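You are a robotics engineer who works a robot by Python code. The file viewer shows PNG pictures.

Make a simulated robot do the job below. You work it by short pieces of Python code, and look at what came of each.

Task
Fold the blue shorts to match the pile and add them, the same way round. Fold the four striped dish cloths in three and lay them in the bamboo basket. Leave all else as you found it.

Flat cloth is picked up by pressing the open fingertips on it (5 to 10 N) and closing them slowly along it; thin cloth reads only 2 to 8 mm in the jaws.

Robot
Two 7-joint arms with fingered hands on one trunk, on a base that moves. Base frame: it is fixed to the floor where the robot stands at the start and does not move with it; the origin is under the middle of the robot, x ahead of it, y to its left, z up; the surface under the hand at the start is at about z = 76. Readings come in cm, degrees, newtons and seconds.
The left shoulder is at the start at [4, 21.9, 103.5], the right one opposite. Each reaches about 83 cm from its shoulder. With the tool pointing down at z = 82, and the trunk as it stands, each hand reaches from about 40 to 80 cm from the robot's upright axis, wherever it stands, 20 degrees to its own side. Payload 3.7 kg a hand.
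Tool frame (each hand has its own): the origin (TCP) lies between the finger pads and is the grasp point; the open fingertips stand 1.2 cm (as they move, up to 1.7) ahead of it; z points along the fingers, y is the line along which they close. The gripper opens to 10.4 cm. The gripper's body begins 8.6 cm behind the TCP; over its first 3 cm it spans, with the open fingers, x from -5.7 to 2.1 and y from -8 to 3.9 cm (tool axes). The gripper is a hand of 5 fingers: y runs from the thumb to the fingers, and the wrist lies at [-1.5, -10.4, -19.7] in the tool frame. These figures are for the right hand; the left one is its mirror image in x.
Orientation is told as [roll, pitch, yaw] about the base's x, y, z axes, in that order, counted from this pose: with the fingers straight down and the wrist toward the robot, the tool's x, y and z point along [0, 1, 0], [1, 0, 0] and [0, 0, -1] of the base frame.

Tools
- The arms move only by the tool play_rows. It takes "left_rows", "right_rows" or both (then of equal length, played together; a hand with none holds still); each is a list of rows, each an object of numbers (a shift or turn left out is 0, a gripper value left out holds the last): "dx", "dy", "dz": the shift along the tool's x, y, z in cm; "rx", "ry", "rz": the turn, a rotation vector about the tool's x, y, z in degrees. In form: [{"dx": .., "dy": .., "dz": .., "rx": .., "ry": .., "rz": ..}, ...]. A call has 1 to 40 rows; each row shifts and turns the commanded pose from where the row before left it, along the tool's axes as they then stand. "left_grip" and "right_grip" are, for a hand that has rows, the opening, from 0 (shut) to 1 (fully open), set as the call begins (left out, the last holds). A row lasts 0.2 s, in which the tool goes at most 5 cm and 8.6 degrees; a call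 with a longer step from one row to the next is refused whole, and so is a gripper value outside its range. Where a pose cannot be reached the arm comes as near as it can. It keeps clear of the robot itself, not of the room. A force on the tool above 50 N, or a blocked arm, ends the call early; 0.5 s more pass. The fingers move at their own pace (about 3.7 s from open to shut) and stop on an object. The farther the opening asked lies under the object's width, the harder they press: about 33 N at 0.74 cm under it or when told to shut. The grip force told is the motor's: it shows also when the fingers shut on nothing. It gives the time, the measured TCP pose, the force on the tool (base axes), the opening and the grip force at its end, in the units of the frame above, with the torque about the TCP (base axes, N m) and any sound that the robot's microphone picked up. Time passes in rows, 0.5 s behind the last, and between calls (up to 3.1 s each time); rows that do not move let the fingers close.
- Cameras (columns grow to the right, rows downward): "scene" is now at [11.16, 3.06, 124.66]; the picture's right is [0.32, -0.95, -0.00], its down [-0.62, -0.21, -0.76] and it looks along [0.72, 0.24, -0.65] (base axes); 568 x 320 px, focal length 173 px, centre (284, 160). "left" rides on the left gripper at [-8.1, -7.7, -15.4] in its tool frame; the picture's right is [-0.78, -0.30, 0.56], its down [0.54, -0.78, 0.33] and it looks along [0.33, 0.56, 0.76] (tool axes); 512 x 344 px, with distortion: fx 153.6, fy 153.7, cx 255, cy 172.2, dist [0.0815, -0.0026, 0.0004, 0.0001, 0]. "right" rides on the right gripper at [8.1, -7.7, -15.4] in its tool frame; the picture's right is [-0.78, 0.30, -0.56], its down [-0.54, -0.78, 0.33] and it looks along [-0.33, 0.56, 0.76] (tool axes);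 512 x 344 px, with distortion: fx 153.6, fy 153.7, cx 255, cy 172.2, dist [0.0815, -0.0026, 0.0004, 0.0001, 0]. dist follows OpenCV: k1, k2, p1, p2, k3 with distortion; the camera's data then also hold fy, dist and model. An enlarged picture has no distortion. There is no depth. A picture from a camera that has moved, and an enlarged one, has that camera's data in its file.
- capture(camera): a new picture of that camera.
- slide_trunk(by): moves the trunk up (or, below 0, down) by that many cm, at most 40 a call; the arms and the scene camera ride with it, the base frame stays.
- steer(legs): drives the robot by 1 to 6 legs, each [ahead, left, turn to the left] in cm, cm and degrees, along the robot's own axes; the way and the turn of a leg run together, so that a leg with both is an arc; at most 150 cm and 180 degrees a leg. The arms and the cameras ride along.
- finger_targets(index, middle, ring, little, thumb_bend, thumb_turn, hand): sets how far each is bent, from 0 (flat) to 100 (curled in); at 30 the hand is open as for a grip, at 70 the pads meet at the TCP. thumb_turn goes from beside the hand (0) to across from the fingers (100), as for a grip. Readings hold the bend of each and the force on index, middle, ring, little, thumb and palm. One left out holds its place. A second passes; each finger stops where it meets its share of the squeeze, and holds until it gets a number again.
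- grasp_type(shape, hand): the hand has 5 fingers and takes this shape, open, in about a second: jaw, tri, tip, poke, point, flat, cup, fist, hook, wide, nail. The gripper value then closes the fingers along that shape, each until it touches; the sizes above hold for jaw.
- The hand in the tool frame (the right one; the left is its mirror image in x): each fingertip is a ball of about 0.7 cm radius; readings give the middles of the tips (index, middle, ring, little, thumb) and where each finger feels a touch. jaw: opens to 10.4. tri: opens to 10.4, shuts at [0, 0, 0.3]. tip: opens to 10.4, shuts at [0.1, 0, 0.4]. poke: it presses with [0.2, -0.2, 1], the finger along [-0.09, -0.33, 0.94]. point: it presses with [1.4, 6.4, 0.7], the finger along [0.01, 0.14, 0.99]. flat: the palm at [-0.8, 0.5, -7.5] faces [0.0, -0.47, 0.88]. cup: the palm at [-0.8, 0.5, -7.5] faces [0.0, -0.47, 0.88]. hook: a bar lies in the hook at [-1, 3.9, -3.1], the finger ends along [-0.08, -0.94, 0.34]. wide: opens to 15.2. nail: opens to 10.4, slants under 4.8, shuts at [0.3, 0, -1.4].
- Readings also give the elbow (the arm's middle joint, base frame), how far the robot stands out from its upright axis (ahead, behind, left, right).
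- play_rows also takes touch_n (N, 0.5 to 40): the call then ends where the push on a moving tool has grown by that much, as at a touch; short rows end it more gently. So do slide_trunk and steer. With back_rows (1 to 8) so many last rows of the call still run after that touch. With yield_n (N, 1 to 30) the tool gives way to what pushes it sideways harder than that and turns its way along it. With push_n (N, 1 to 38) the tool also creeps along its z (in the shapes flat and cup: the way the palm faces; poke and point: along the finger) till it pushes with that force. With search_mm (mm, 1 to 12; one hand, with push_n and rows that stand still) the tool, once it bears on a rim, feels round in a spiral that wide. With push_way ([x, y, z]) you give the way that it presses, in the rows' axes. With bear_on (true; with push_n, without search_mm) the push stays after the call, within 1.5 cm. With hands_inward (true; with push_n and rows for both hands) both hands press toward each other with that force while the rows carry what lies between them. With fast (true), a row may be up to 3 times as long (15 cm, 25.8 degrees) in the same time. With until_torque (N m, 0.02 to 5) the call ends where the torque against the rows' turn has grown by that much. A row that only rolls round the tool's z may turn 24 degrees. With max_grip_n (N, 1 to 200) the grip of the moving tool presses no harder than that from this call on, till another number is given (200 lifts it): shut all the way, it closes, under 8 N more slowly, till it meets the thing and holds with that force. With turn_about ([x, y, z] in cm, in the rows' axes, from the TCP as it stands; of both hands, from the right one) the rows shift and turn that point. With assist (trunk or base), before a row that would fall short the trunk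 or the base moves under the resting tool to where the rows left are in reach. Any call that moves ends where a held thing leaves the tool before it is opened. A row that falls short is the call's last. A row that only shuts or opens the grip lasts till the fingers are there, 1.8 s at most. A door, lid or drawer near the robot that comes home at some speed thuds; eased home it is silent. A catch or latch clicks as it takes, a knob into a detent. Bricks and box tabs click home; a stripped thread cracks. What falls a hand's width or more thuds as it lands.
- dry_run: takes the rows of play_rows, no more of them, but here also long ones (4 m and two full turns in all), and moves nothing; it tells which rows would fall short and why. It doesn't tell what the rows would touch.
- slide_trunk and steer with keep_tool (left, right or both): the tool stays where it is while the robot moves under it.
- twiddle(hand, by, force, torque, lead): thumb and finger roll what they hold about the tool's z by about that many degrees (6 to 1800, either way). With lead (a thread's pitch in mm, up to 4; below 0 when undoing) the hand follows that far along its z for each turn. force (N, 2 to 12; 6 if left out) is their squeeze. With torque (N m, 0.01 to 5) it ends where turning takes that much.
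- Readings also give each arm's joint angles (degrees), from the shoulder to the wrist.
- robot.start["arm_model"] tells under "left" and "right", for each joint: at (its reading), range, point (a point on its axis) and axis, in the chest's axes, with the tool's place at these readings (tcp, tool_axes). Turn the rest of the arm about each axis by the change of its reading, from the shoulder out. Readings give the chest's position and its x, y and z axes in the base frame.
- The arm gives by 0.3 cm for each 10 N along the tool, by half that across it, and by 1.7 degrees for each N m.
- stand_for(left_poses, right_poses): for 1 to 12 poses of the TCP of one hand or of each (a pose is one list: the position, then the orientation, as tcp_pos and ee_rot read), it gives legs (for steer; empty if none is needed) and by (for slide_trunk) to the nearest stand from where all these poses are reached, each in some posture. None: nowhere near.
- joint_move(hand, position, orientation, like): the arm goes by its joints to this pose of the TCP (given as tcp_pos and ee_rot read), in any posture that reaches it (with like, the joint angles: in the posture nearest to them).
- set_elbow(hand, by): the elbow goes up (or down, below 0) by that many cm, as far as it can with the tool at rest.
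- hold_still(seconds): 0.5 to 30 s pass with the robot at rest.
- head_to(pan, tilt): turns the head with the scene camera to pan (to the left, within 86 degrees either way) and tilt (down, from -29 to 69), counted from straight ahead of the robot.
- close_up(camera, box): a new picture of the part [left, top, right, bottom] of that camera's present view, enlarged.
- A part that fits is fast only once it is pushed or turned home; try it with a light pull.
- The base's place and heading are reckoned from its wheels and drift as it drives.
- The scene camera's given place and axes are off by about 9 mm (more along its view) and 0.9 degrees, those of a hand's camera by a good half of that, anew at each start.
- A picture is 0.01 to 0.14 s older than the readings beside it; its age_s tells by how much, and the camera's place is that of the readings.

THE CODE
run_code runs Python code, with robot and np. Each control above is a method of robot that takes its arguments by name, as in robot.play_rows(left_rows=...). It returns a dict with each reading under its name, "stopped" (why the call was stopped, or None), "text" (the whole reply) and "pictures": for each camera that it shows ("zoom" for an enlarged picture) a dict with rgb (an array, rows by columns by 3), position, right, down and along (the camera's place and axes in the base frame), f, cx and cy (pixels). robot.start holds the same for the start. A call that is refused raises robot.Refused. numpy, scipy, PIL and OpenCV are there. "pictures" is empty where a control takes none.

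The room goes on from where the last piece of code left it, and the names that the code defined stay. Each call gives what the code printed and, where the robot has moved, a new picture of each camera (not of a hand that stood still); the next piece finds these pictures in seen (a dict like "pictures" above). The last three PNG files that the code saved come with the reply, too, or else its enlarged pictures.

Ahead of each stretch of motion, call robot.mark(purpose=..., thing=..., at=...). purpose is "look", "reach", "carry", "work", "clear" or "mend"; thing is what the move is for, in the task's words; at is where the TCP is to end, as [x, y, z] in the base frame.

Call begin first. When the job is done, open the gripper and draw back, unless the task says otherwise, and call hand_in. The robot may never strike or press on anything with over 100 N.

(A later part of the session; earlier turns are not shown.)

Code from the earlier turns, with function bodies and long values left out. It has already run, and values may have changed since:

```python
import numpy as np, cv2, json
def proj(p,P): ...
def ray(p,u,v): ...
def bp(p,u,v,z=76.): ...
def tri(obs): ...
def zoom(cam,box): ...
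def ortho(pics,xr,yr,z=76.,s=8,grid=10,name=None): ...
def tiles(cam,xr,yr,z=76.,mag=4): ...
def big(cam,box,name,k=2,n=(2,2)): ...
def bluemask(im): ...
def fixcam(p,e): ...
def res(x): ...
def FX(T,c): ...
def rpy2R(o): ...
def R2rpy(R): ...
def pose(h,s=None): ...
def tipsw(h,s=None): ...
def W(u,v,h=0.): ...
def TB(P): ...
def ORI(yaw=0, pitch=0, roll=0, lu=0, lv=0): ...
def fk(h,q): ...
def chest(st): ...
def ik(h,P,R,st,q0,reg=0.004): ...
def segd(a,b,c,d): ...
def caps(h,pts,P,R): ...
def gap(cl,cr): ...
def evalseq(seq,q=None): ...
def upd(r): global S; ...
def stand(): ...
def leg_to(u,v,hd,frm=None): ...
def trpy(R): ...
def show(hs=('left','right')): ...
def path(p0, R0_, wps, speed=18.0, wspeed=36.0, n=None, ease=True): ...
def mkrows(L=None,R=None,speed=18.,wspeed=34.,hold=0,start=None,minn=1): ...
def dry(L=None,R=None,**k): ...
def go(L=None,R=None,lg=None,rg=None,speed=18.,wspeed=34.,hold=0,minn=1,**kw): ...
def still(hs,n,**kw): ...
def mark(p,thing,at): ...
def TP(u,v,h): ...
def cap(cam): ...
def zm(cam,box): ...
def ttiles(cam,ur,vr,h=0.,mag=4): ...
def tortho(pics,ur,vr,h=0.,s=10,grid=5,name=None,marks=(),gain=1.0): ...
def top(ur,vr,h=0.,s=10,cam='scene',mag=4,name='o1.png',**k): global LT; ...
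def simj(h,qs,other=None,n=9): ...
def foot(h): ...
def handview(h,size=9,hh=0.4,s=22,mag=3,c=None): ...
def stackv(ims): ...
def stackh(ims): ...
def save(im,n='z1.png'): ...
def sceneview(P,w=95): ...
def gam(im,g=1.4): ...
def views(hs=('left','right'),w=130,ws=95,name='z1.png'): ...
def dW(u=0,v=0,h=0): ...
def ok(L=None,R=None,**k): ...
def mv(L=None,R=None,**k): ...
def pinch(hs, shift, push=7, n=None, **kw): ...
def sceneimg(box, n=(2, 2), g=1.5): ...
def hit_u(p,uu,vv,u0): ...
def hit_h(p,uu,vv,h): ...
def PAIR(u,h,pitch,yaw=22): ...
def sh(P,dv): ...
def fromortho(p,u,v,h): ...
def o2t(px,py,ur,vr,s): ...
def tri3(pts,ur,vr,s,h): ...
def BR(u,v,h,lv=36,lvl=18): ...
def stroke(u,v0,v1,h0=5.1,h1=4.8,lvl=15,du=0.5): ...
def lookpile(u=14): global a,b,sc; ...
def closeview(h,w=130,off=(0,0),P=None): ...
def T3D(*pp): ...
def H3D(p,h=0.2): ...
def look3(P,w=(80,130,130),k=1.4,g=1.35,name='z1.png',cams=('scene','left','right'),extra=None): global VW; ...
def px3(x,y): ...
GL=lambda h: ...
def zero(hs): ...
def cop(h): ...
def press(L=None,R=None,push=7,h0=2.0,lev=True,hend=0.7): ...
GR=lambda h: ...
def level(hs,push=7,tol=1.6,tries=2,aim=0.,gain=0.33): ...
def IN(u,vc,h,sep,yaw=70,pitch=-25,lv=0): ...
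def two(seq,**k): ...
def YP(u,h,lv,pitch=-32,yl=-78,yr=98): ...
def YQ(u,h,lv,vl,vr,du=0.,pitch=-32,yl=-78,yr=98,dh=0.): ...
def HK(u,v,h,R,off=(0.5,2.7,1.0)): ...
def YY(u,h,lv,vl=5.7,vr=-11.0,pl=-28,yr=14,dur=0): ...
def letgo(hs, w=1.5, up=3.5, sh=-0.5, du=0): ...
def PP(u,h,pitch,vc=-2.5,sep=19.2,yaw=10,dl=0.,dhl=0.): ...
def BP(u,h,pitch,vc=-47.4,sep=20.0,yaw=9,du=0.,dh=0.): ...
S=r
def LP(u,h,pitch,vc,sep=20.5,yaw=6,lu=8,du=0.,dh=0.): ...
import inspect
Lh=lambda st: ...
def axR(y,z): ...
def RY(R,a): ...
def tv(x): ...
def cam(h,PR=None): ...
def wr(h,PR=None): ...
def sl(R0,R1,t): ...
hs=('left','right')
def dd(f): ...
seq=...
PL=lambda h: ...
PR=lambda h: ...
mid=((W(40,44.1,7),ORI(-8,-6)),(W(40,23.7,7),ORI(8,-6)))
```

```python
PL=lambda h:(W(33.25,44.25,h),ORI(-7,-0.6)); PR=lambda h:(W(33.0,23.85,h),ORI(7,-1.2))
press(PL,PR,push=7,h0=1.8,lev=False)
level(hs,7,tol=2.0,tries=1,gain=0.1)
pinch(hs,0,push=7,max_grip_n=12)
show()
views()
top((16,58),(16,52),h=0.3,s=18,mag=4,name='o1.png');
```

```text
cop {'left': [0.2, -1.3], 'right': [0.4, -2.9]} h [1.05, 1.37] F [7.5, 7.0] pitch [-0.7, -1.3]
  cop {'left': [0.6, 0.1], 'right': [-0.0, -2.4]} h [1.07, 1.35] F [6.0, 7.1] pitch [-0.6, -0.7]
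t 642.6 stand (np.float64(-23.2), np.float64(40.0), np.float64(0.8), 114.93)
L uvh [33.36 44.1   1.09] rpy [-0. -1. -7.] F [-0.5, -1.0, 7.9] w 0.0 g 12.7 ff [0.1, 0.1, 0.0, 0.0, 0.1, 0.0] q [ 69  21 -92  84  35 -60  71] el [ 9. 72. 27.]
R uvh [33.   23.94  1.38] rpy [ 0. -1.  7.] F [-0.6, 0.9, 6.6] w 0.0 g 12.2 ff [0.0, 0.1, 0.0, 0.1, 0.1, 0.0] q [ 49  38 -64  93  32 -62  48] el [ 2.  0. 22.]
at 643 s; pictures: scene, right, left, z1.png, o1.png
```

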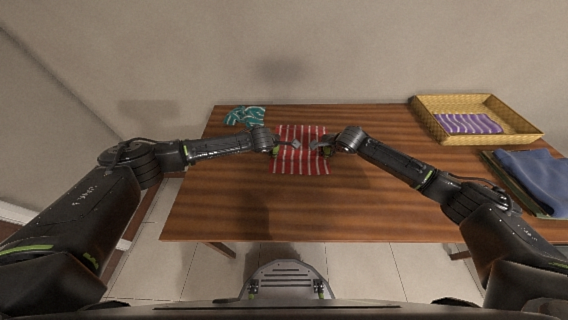

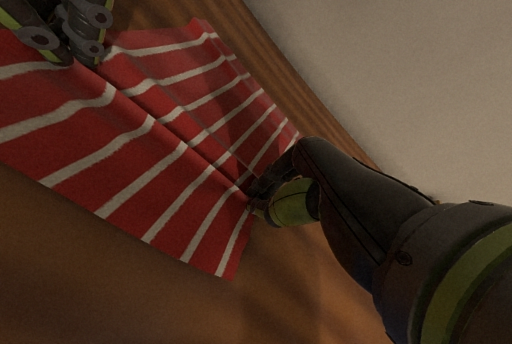

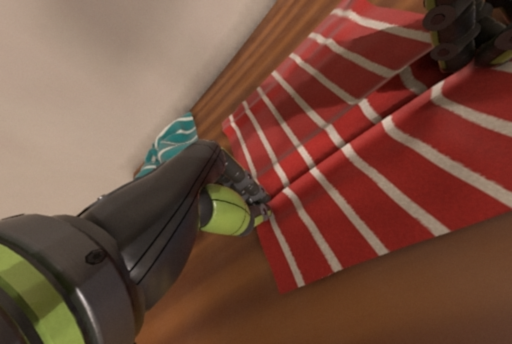

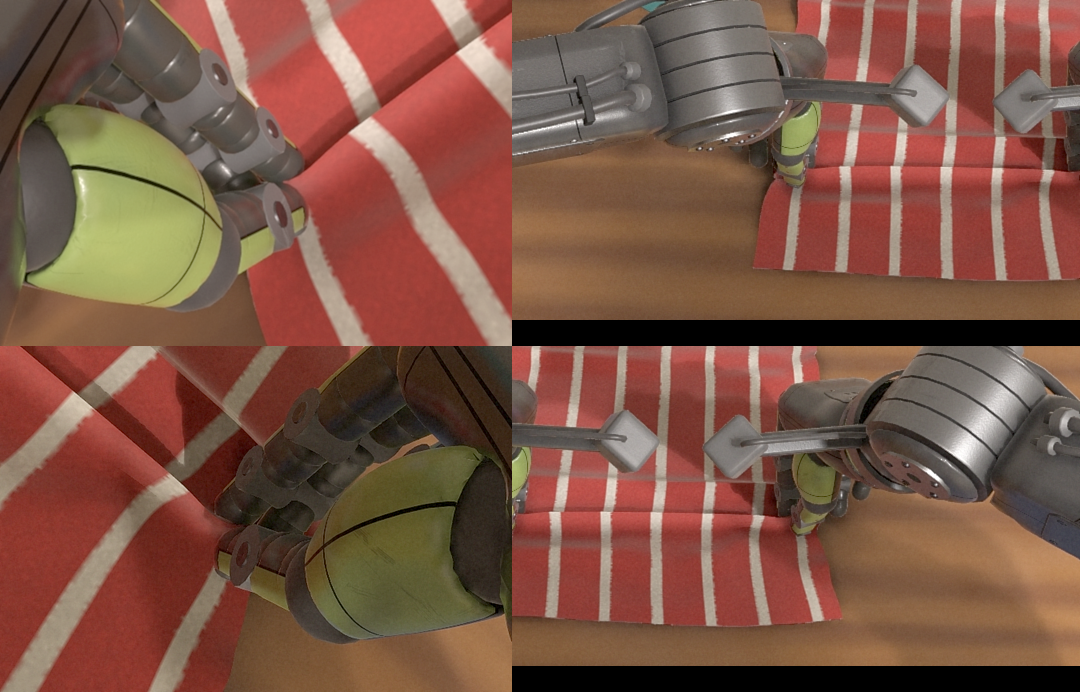

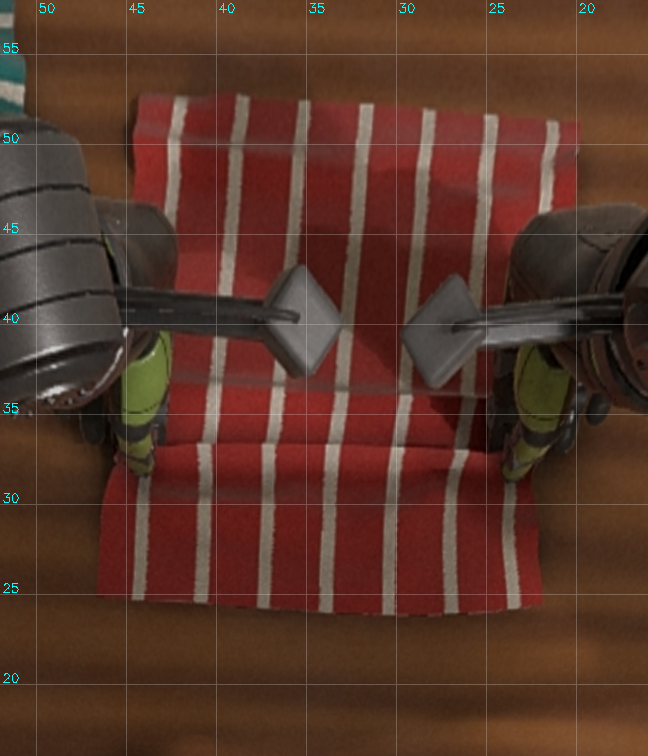

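```python
mark('carry','red striped dish cloth',BP(41,31.8,-22,vc=37)[0][0])
two([BP(33.3,5.2,-2,vc=34.05,sep=20.3,yaw=7.5)],speed=8)
show()
views()
```

```text
left off target by 0.5 cm 1 deg
t 643.7 stand (np.float64(-23.2), np.float64(40.0), np.float64(0.8), 114.95)
L uvh [33.28 44.33  4.69] rpy [ 1. -2. -7.] F [-0.2, -1.1, -0.2] w 0.0 g 11.7 ff [0.1, 0.0, 0.0, 0.0, 0.1, 0.1] q [ 72  23 -91  89  36 -65  70] el [ 9. 73. 29.]
R uvh [33.3  23.82  4.78] rpy [-0. -2.  7.] F [-0.2, 1.6, -0.4] w 0.0 g 11.7 ff [0.0, 0.0, 0.0, 0.0, 0.1, 0.0] q [ 51  39 -62  97  33 -67  48] el [ 2. -0. 23.]
at 644 s; pictures: scene, right, left, z1.png
```

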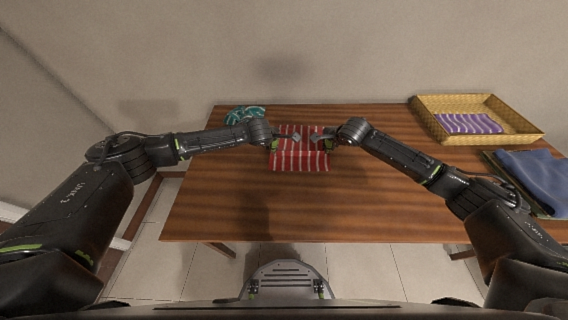

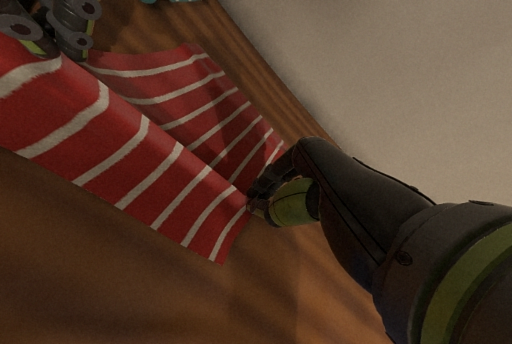

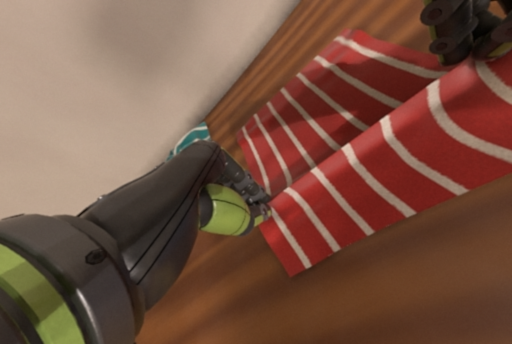

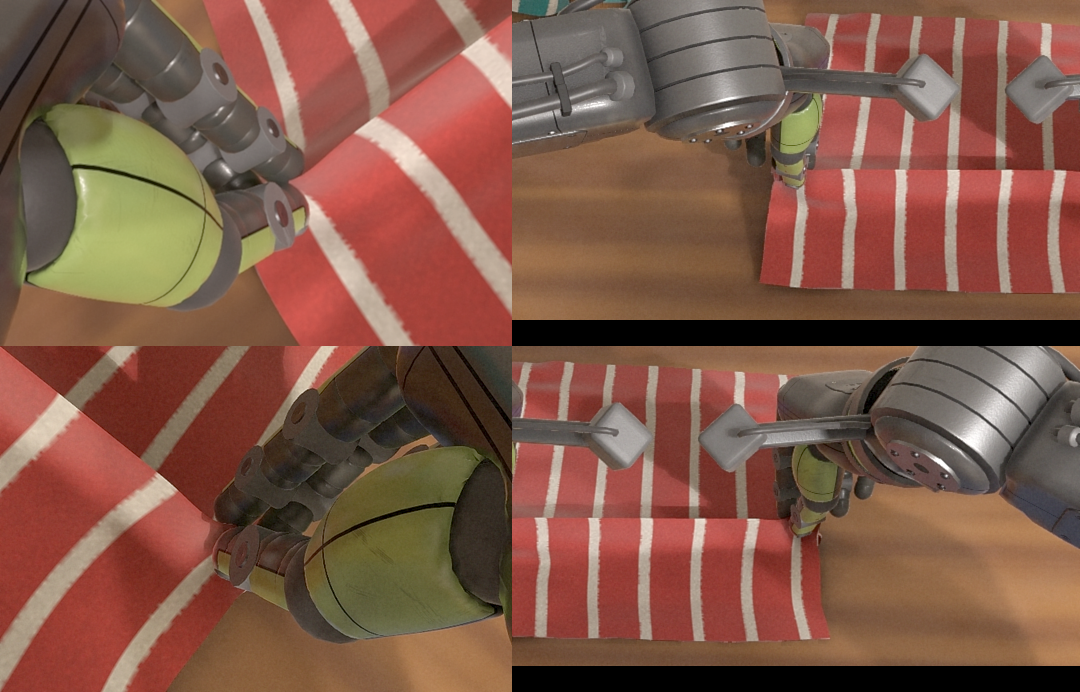

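```python
seq=[BP(34,11,-5,vc=34.4,sep=20.1,yaw=8.5),BP(37,21,-13,vc=35.7,sep=20.1),BP(41,31,-22,vc=37.0,sep=20.1)]
two(seq,speed=14,hold=2)
show()
look3(W(41,37,21),w=(170,240,240),k=1.3,name='z1.png')
```

```text
t 646.7 stand (np.float64(-23.2), np.float64(40.0), np.float64(0.8), 115.05)
L uvh [40.99 47.18 30.96] rpy [  3. -22. -10.] F [-0.2, 0.0, 0.0] w 0.0 g 11.8 ff [0.0, 0.1, 0.1, 0.0, 0.0, 0.0] q [ 93  28 -82  92  42 -68  60] el [ 9. 75. 41.]
R uvh [40.96 26.96 31.06] rpy [ -4. -22.  10.] F [0.7, 0.3, -0.7] w 0.0 g 11.7 ff [0.0, 0.0, 0.0, 0.0, 0.1, 0.0] q [ 75  33 -55  97  35 -77  42] el [ 8.  3. 33.]
at 647 s; pictures: scene, right, left, z1.png
```

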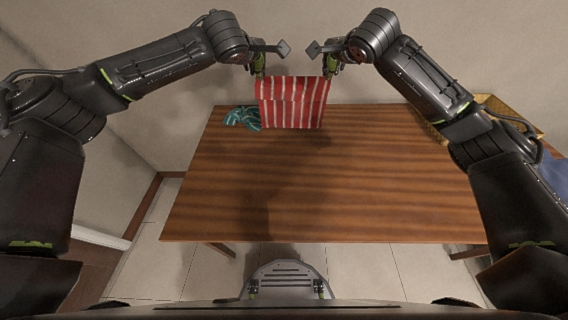

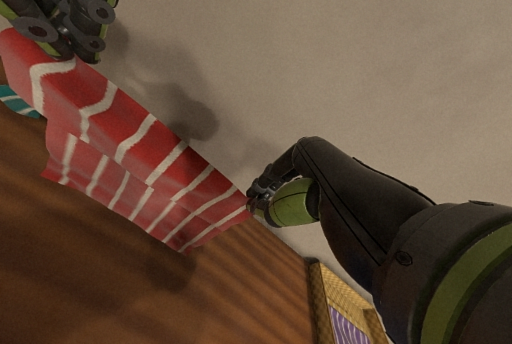

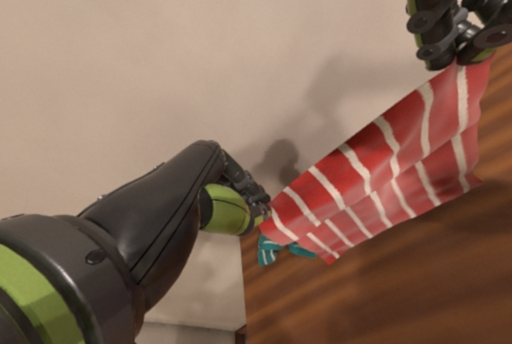

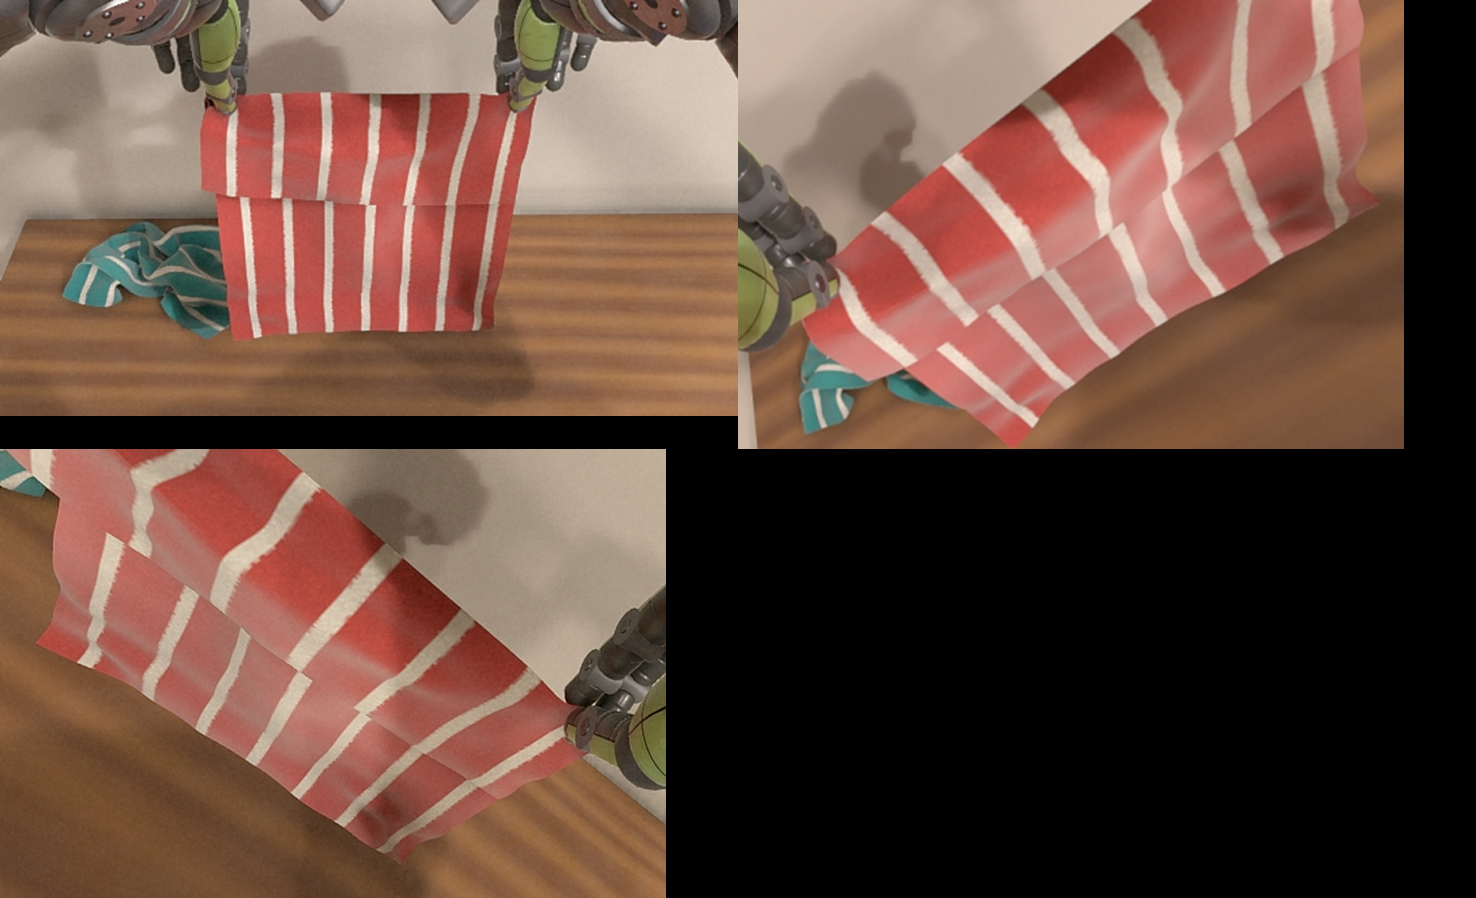

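```python
print('short hem'); T3D((232,195),(912,364),(42,478)); T3D((276,198),(970,322),(139,552)); T3D((367,204),(1106,231),(294,666)); T3D((452,205),(1241,134),(420,751)); T3D((497,204),(1322,72),(476,785))
print('long hem'); T3D((256,337),(1035,424),(85,665)); T3D((366,331),(1162,323),(250,761)); T3D((476,330),(1345,224),(383,850))
```

```text
short hem
[39.18 47.67 23.56] [0.09 0.25 0.29]
[39.59 44.33 22.95] [0.06 0.16 0.16]
[39.88 37.28 22.27] [0.12 0.14 0.24]
[40.7  30.43 21.42] [0.05 0.19 0.18]
[41.02 26.78 21.31] [0.08 0.2  0.25]
long hem
[41.77 47.66  6.42] [0.3  0.67 0.95]
[42.8  36.94  6.08] [0.25 0.38 0.61]
[42.13 26.08  6.74] [0.2  0.48 0.58]
at 647 s; pictures: none, as the robot has not moved
```

```python
look3(W(41,37,16),w=(150,200,200),k=1.3,name='z1.png')
```

```text
at 649 s; pictures: z1.png
```

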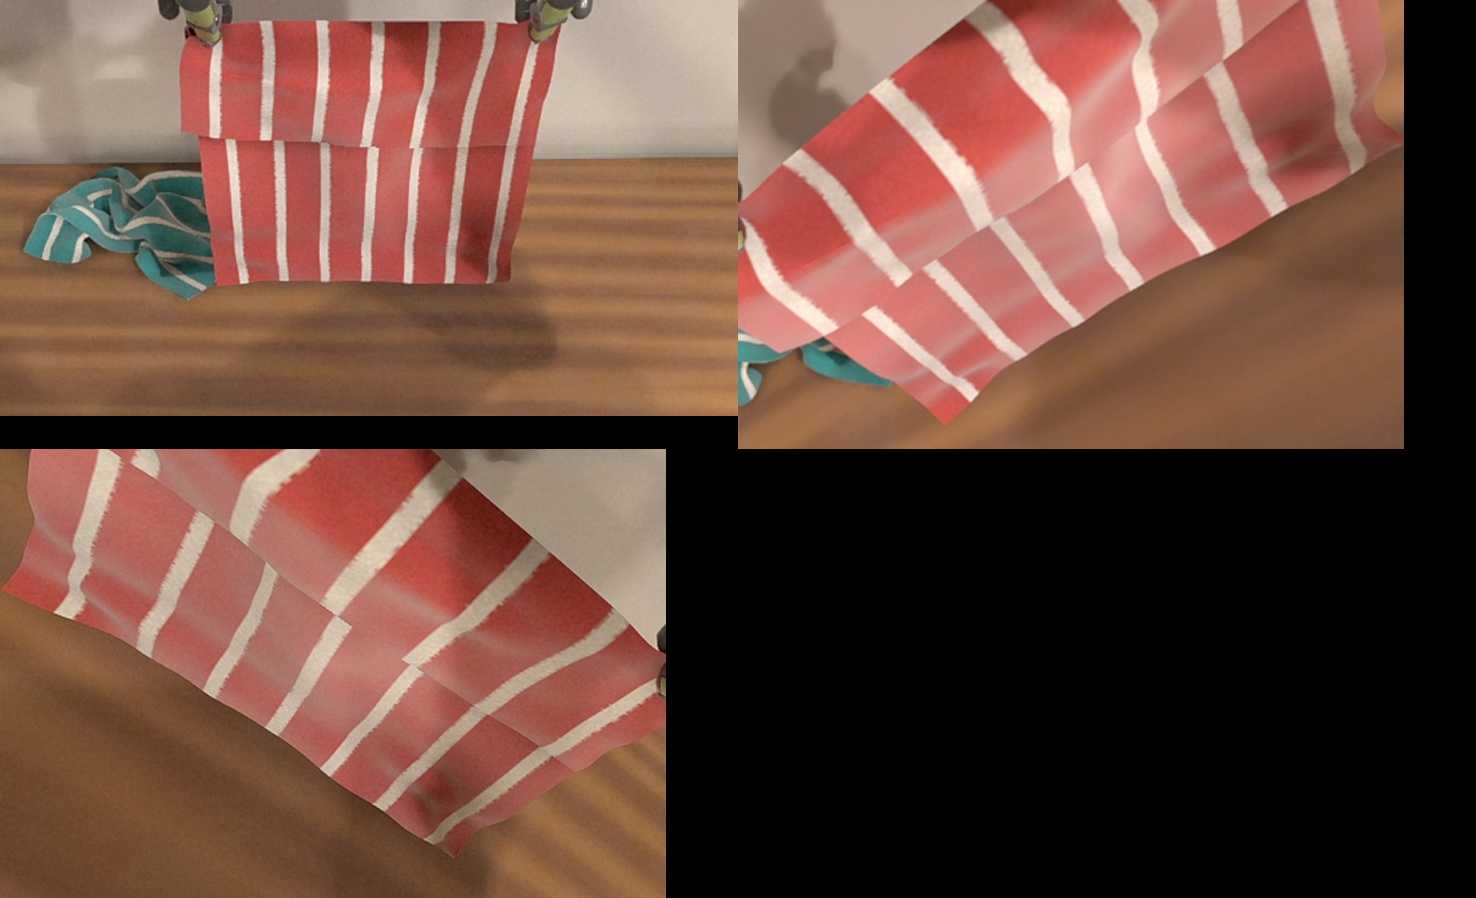

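```python
print('long hem'); T3D((245,283),(975,398),(64,615)); T3D((369,281),(1138,288),(272,731)); T3D((492,283),(1358,170),(431,842))
print('short'); T3D((216,137),(830,331)); T3D((365,147),(1068,173),(334,611)); T3D((517,146),(548,753))
print('ridge'); T3D((268,22),(792,156)); T3D((323,22),(877,87)); T3D((378,22),(449,470))
```

```text
long hem
[40.79 47.11  8.67] [0.05 0.16 0.2 ]
[41.53 36.91  8.15] [0.15 0.16 0.23]
[41.01 26.57  8.27] [0.03 0.17 0.16]
short
[39.18 47.65 23.41] [0.06 0.06]
[39.91 37.31 22.16] [0.2  0.21 0.16]
[41.2  26.72 21.18] [0.13 0.13]
ridge
[40.05 43.64 30.84] [0.09 0.09]
[39.89 40.25 30.94] [0.06 0.06]
[40.53 36.9  30.58] [0.01 0.01]
at 649 s; pictures: none, as the robot has not moved
```

```python
mark('carry','red striped dish cloth',W(43,-37,31))
print(leg_to(-21.2,-44,0))
upd(robot.steer(legs=[leg_to(-21.2,-44,0)]))
print(S['stopped'])
show()
look3(W(50,-47,6),w=(150,260,260),k=1.3,name='z1.png')
```

```text
[1.413536878699387, -84.01259794354108, -0.8]
None
t 654.0 stand (np.float64(-21.9), np.float64(-44.3), np.float64(0.1), 115.07)
L uvh [ 41.98 -37.91  31.  ] rpy [  3. -22. -10.] F [-0.3, 0.1, 0.2] w 0.0 g 12.2 ff [0.1, 0.1, 0.1, 0.0, 0.0, 0.1] q [ 93  28 -82  92  42 -69  60] el [11. -9. 41.]
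R uvh [ 41.8  -58.11  31.07] rpy [ -4. -22.   9.] F [0.9, 0.2, -0.5] w 0.0 g 11.6 ff [0.0, 0.0, 0.1, 0.1, 0.0, 0.1] q [ 75  33 -55  97  35 -77  42] el [  9. -82.  33.]
at 654 s; pictures: scene, right, left, z1.png
```

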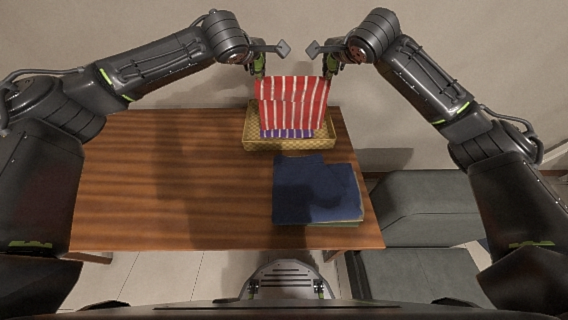

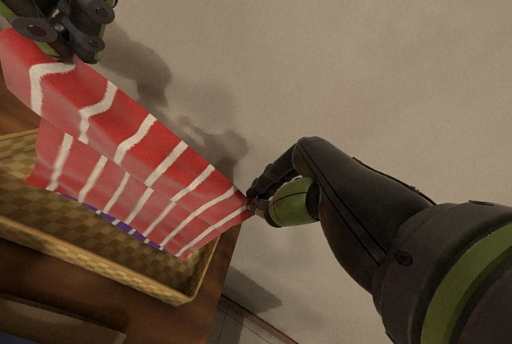

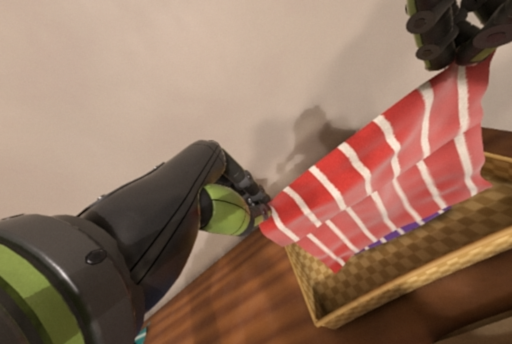

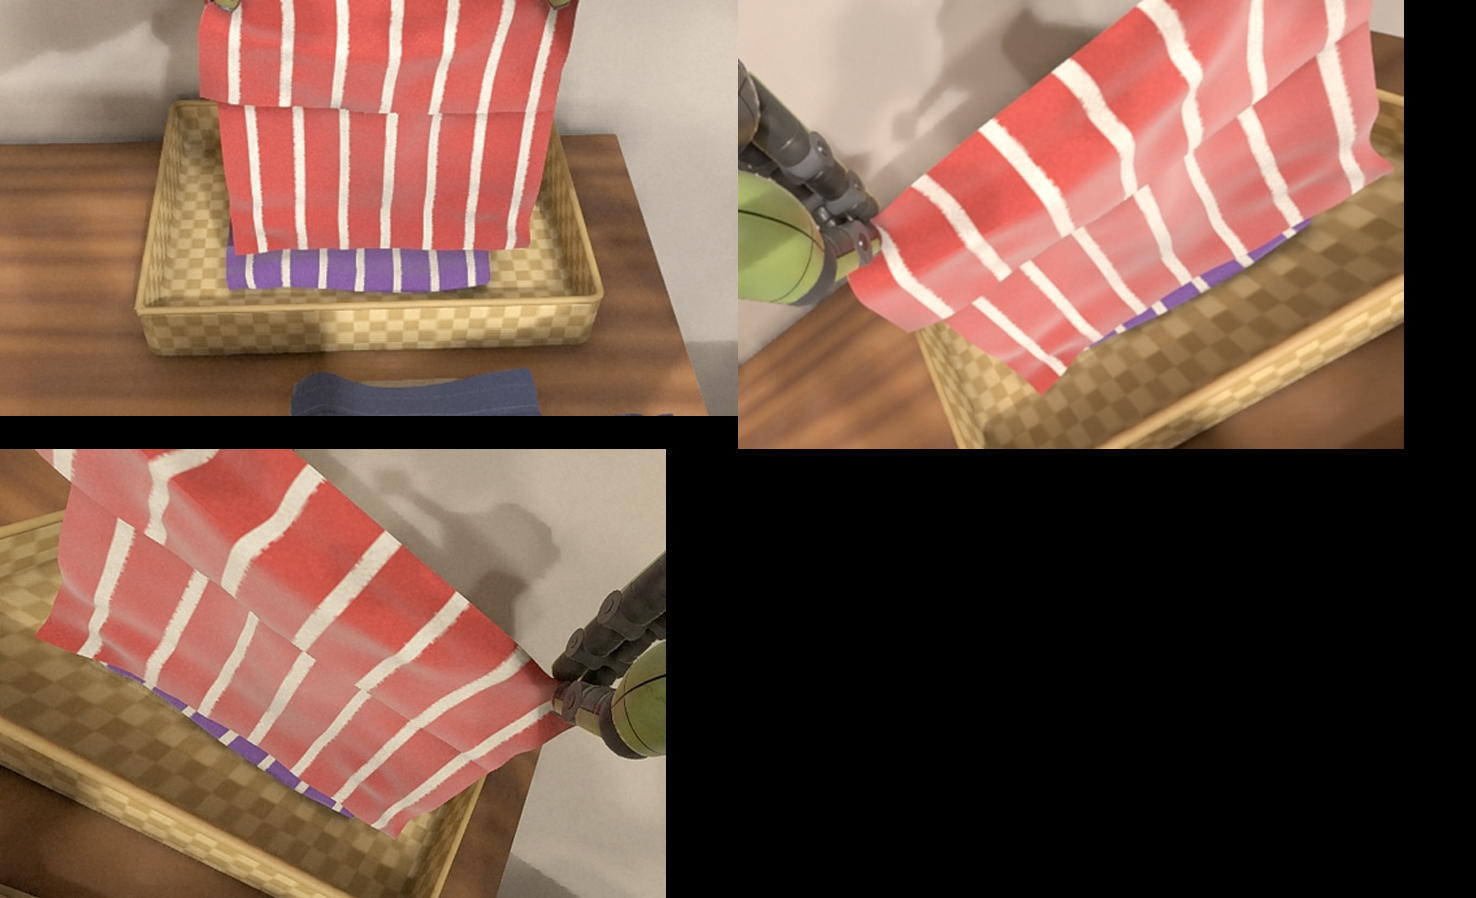

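```python
print('purple near', H3D((227,288),1.3), H3D((362,291),1.3), H3D((489,286),1.3))
print('rim', H3D((136,310),6.5), H3D((603,298),6.5), H3D((170,101),6.5))
T3D((362,291),(1188,297),(228,740))
T3D((472,289),(1293,236),(339,809))
print('long hem'); T3D((264,253),(1064,373),(87,656)); T3D((386,247),(1189,280),(255,744)); T3D((509,248),(1356,193),(376,826))
top((30,72),(-74,-22),h=2.0,s=16,mag=4,name='o1.png');
```

```text
purple near [ 44.63 -33.88   1.3 ] [ 44.04 -46.31   1.3 ] [ 44.49 -57.98   1.3 ]
rim [ 37.06 -27.64   6.5 ] [ 37.8  -65.96   6.5 ] [ 66.41 -26.95   6.5 ]
[ 43.92 -46.94   2.11] [0.81 1.28 0.81]
[ 44.43 -56.54   1.04] [0.1  0.27 0.3 ]
long hem
[ 41.51 -38.11   8.5 ] [0.04 0.19 0.19]
[ 42.4  -48.4    8.18] [0.14 0.15 0.13]
[ 41.68 -58.45   8.53] [0.02 0.24 0.22]
at 654 s; pictures: o1.png
```

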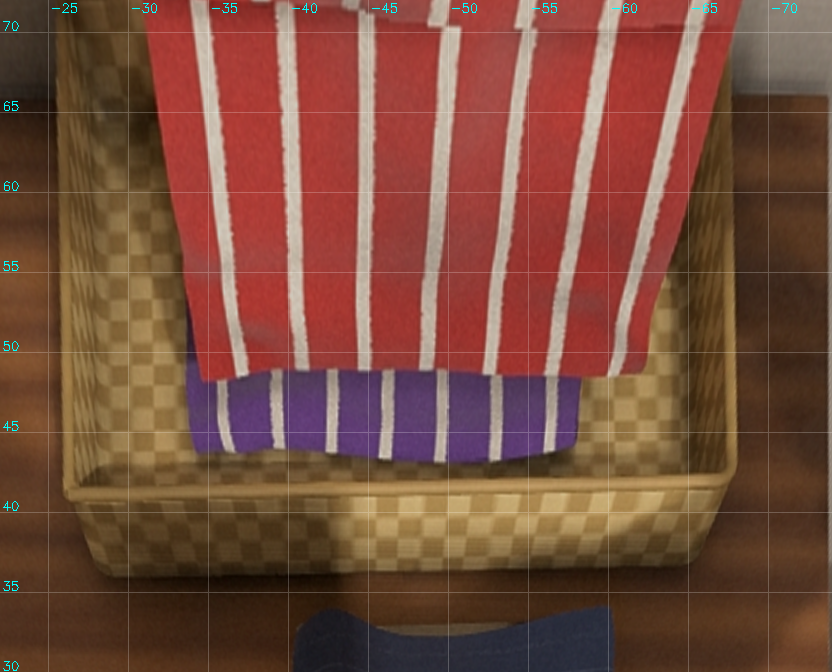

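```python
vc=-46.1
seq=[BP(u,h,p,vc=v,sep=20.1) for u,h,p,v in [(44.5,27.2,-25,-46.4),(47.0,24.1,-27,vc),(49.9,22.1,-29,vc),(54.4,17.6,-33,vc),(58.5,13.3,-35,vc)]]
evalseq([(stand(),)+s for s in seq[-2:]])
mark('work','red striped dish cloth (fold into the basket)',seq[-1][0][0])
two(seq,speed=10)
show()
look3(W(52,-46,5),w=(110,220,220),k=1.3,name='z1.png')
```

```text
(np.float64(-21.9), np.float64(-44.3), np.float64(0.1), 115.07)  l e=0.0/0 q=[ 77  17 -85  58  15 -37  67] el=[ 12 -15  32] r e=0.0/0 q=[ 65  18 -60  61  12 -39  45] el=[ 10 -75  27] gap 0.1
(np.float64(-21.9), np.float64(-44.3), np.float64(0.1), 115.07)  l e=0.0/0 q=[ 74   4 -85  30   9 -21  70] el=[ 12 -22  30] r e=0.0/0 q=[ 67   8 -60  35   7 -21  47] el=[ 11 -69  27] gap 0.1
t 657.6 stand (np.float64(-21.9), np.float64(-44.3), np.float64(0.1), 115.06)
L uvh [ 58.6  -36.08  13.32] rpy [  6. -34. -11.] F [-0.1, 0.2, -0.1] w 0.0 g 12.0 ff [0.1, 0.0, 0.0, 0.1, 0.0, 0.0] q [ 74   6 -83  34   9 -23  68] el [ 12. -21.  30.]
R uvh [ 58.55 -56.23  13.23] rpy [ -6. -34.  11.] F [1.4, 0.0, -0.4] w 0.0 g 11.9 ff [0.1, 0.0, 0.0, 0.0, 0.1, 0.1] q [ 66   9 -58  38   6 -23  46] el [ 11. -70.  27.]
at 658 s; pictures: scene, right, left, z1.png
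```

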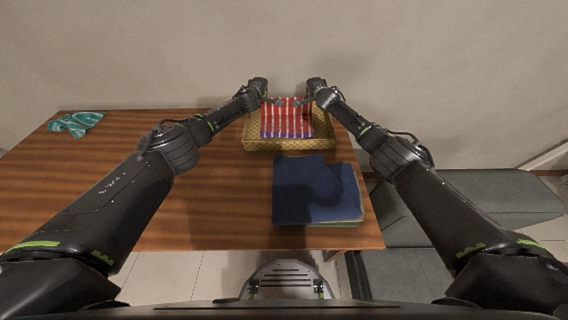

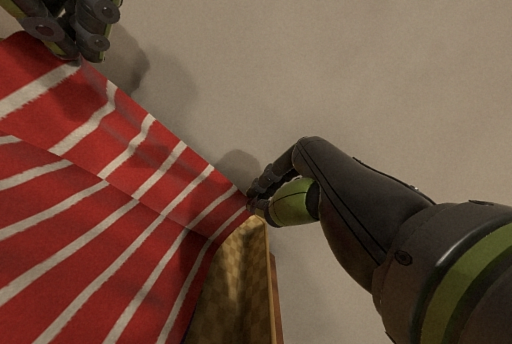

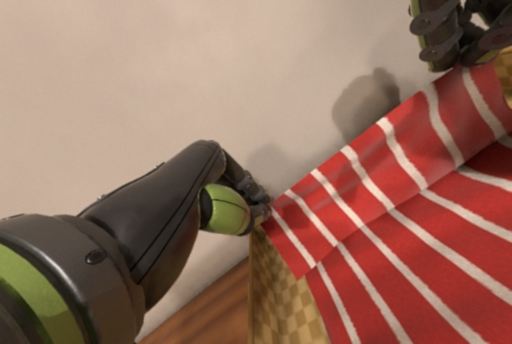

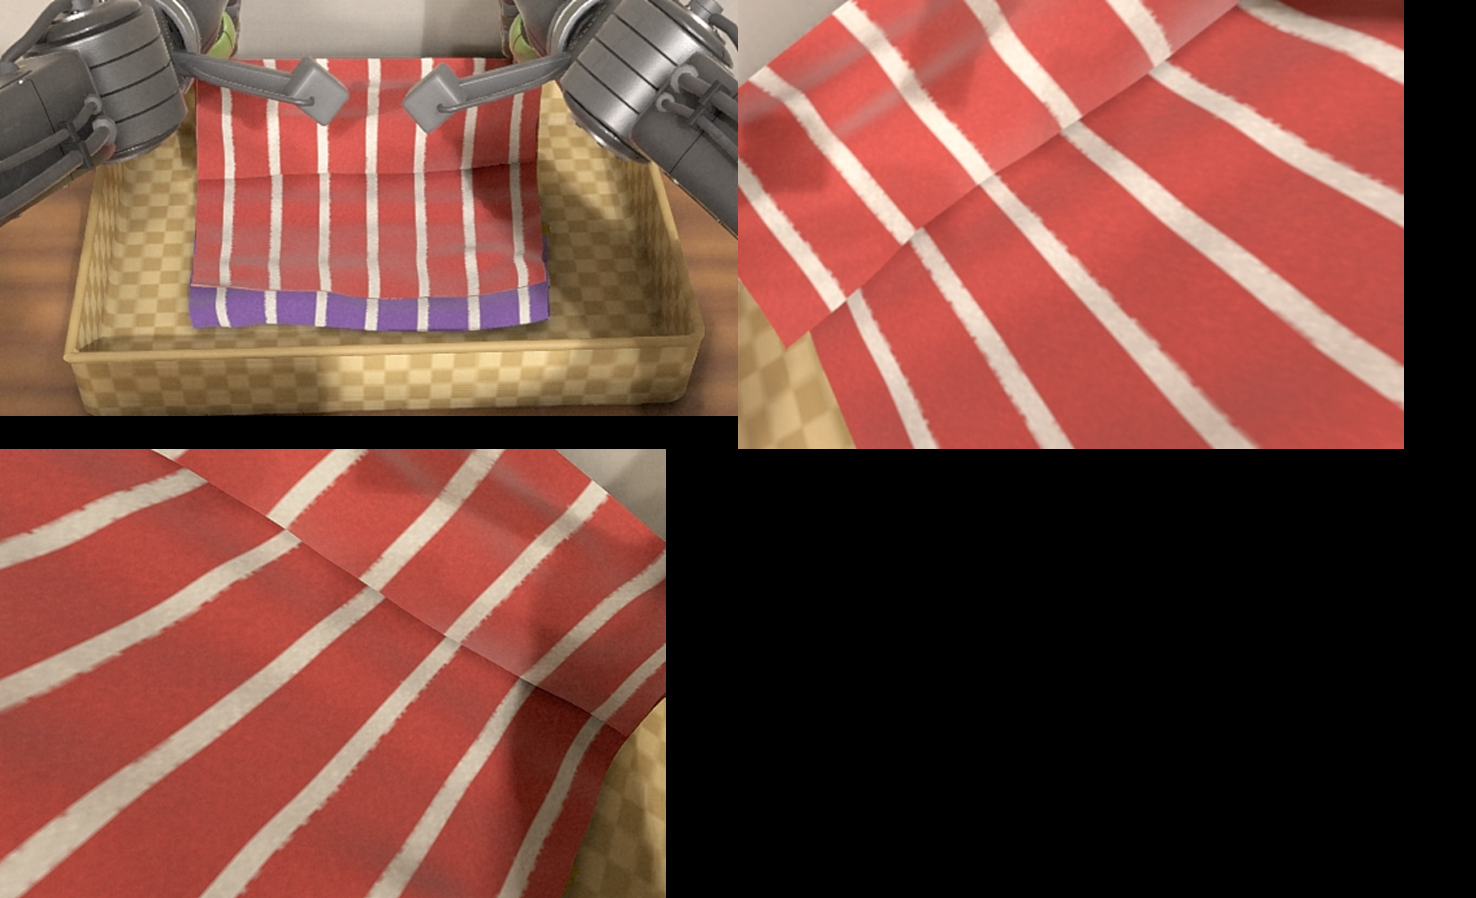

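```python
print('E hem',H3D((191,285),2.5),H3D((373,298),2.5),H3D((545,284),2.5))
print('S hem'); T3D((228,178),(838,306)); T3D((274,175),(906,240)); T3D((323,173),(983,180),(278,523)); T3D((371,173),(1070,126),(370,586)); T3D((420,171),(1160,62),(452,640)); T3D((467,169),(527,679)); T3D((513,165),(597,715))
```

```text
E hem [ 47.26 -33.82   2.5 ] [ 45.8  -46.17   2.5 ] [ 46.95 -57.84   2.5 ]
S hem
[ 54.75 -36.3    5.39] [0.16 0.16]
[ 55.78 -39.41   4.88] [0.09 0.09]
[ 56.8  -42.77   4.32] [0.05 0.19 0.24]
[ 57.07 -46.18   3.99] [0.03 0.25 0.25]
[ 57.43 -49.66   3.76] [0.11 0.24 0.19]
[ 59.88 -53.38   2.01] [0.07 0.07]
[ 59.93 -56.92   2.41] [0.11 0.11]
at 658 s; pictures: none, as the robot has not moved
```

```python
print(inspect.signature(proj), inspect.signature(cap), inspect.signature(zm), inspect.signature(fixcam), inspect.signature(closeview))
print(dd(cap)); print(dd(proj))
```

```text
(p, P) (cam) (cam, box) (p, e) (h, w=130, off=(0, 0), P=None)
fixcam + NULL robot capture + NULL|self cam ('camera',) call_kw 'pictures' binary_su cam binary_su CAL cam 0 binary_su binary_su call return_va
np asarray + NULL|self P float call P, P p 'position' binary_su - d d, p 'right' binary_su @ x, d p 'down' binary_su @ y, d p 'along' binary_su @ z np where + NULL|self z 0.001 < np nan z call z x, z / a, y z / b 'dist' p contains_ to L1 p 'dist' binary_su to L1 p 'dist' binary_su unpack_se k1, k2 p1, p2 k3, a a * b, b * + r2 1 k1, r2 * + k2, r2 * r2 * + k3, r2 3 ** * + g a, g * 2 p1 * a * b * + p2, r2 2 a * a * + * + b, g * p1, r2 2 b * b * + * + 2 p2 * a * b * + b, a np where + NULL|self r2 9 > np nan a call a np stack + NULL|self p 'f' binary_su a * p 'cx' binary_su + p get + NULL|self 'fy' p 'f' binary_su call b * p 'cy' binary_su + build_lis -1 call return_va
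at 658 s; pictures: none, as the robot has not moved
```

```python
import cv2
def side(cam,v,ur=(42,64),hr=(0,16),s=34):
    p=cap(cam)
    U,H=np.meshgrid(np.arange(ur[0],ur[1],1/s),np.arange(hr[1],hr[0],-1/s))
    P=W(0,v,0)+U[...,None]*dW(1,0,0)+H[...,None]*np.array([0,0,1.])
    q=np.nan_to_num(proj(p,P),nan=-10).astype(np.float32)
    im=gam(cv2.remap(p['rgb'],q[...,0],q[...,1],cv2.INTER_CUBIC),1.4).copy()
    for u in range(int(ur[0]),int(ur[1]),2):
        x=int((u-ur[0])*s); cv2.line(im,(x,0),(x,im.shape[0]),(255,255,255) if u%10==0 else (150,150,150),1); cv2.putText(im,str(u),(x+2,14),0,0.45,(0,255,255),1)
    for h in range(int(hr[0]),int(hr[1]),2):
        y=int((hr[1]-h)*s); cv2.line(im,(0,y),(im.shape[1],y),(150,150,150),1); cv2.putText(im,str(h),(2,y-2),0,0.45,(0,255,255),1)
    return im
save(np.hstack([side('left',-33.9),side('right',-58.1)]),'z1.png')
```

```text
at 658 s; pictures: z1.png
```

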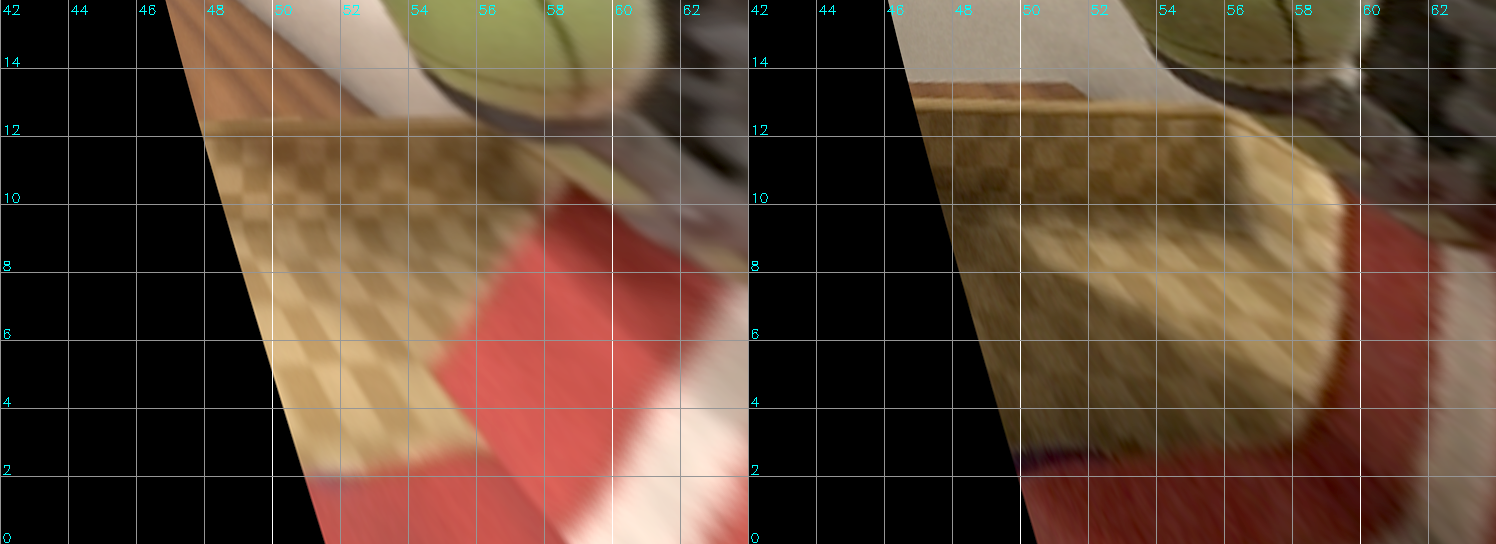

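```python
seq=[BP(u,h,p,vc=vc,sep=20.1) for u,h,p in [(57.2,12.3,-36),(54.6,11.7,-37),(51.8,10.2,-35),(49.6,8.0,-32),(48.2,5.5,-29)]]
mark('work','red striped dish cloth (fold into the basket)',seq[-1][0][0])
two(seq,speed=8)
show()
look3(W(51,-46,4),w=(110,260,260),k=1.3,name='z1.png')
```

```text
t 660.2 stand (np.float64(-21.9), np.float64(-44.3), np.float64(0.1), 115.09)
L uvh [ 48.09 -36.15   5.43] rpy [  5. -29. -10.] F [-0.4, 0.1, 0.2] w 0.0 g 12.0 ff [0.1, 0.1, 0.0, 0.1, 0.0, 0.0] q [ 63  21 -84  68   0 -42  78] el [  9. -13.  25.]
R uvh [ 48.11 -56.09   5.49] rpy [ -5. -29.  10.] F [1.5, 0.1, -0.5] w 0.0 g 12.4 ff [0.0, 0.0, 0.0, 0.0, 0.0, 0.0] q [ 48  21 -57  70  -2 -39  54] el [  5. -76.  20.]
at 660 s; pictures: scene, right, left, z1.png
```

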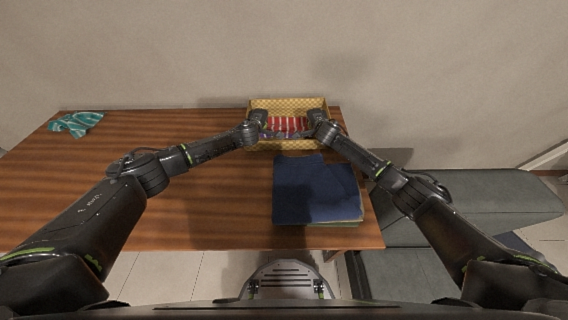

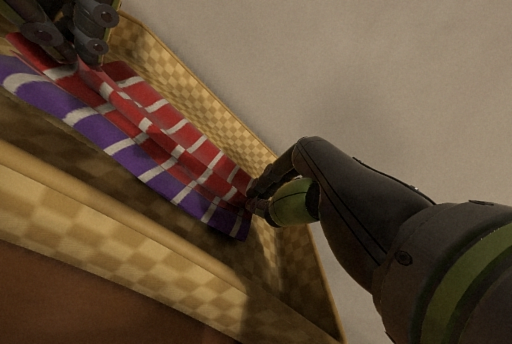

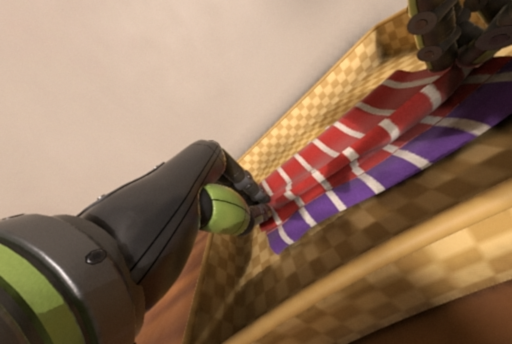

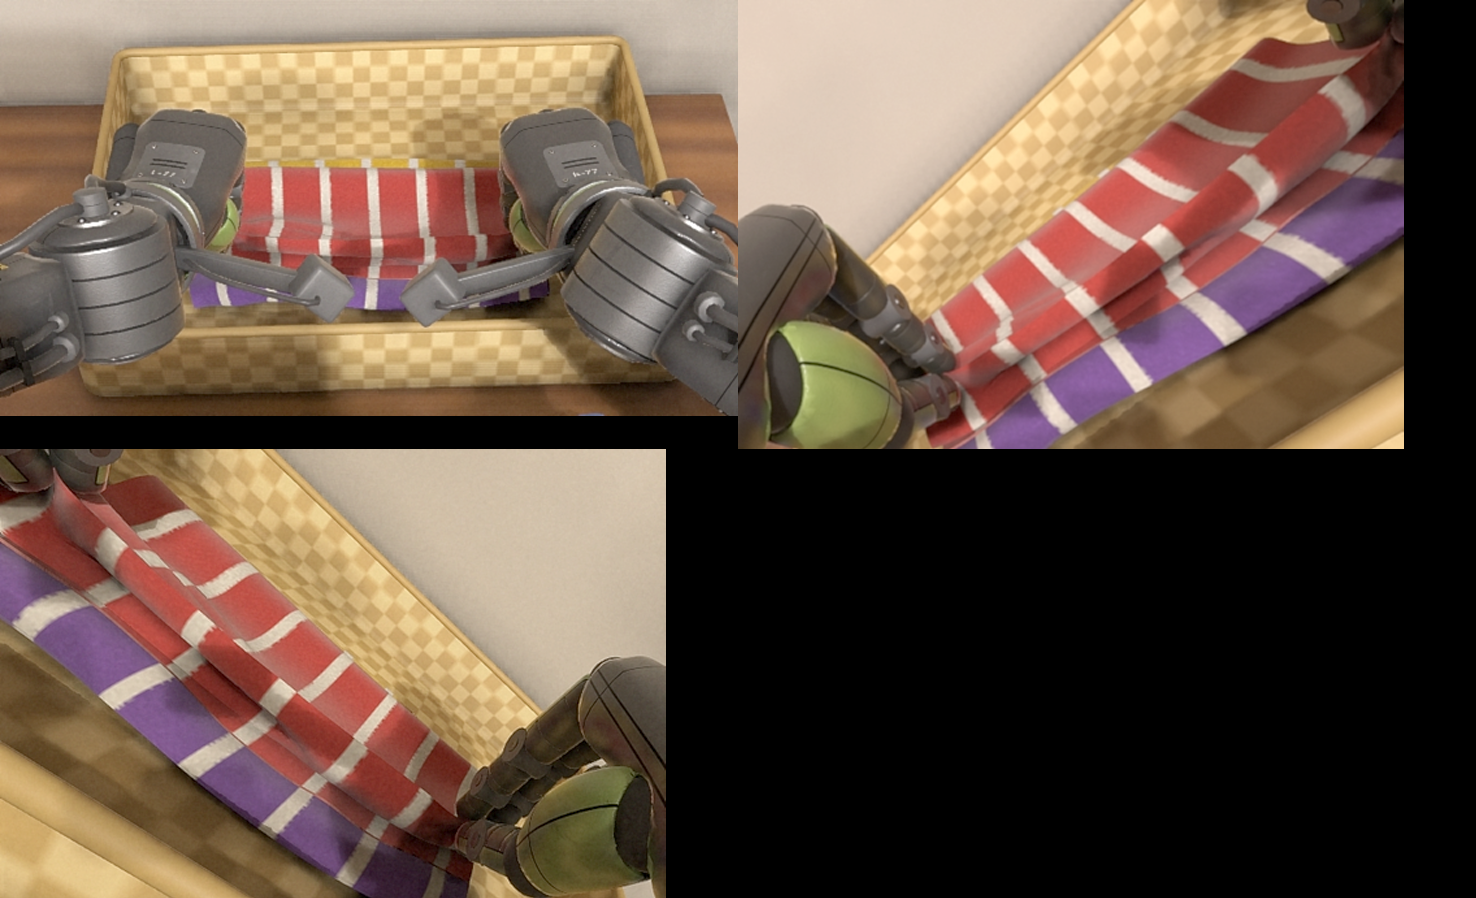

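```python
print('far fold'); T3D((372,168),(1064,205),(345,654)); T3D((324,168),(1022,245),(300,613)); T3D((422,168),(1120,160),(388,696))
print('apex'); T3D((375,238),(1155,230),(288,688))
print('hem'); T3D((373,278),(1186,298),(237,745))
print('yellow far',H3D((372,159),1.6))
```

```text
far fold
[ 56.04 -46.16   3.2 ] [0.16 0.21 0.16]
[ 56.22 -42.83   3.07] [0.16 0.36 0.21]
[ 55.83 -49.72   3.18] [0.27 0.27 0.29]
apex
[ 46.43 -46.47   5.15] [0.24 0.32 0.16]
hem
[ 46.79 -46.21   1.28] [0.1 0.2 0.1]
yellow far [ 59.28 -46.32   1.6 ]
at 660 s; pictures: none, as the robot has not moved
```

```python
two([BP(47.1,4.6,-28,vc=vc,sep=20.1)],speed=5)
mark('clear','red striped dish cloth',W(45,-36,9.5))
letgo(hs,w=1.9,sh=-0.3,up=4.5,du=-2.0)
show()
look3(W(50,-46,4),w=(110,260,260),k=1.3,name='z1.png')
```

```text
t 664.1 stand (np.float64(-21.9), np.float64(-44.3), np.float64(0.1), 115.04)
L uvh [ 44.83 -35.97   8.98] rpy [  5. -28. -10.] F [-0.3, 0.2, 0.0] w 2.02 g 0.0 ff [0.0, 0.1, 0.0, 0.0, 0.0, 0.1] q [ 66  27 -85  82   5 -50  76] el [  9. -10.  27.]
R uvh [ 44.89 -56.18   8.99] rpy [ -5. -28.  10.] F [1.3, 0.2, -0.5] w 2.1 g 0.0 ff [0.0, 0.1, 0.1, 0.0, 0.0, 0.0] q [ 49  26 -57  84   3 -49  52] el [  5. -79.  20.]
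at 664 s; pictures: scene, right, left, z1.png
```

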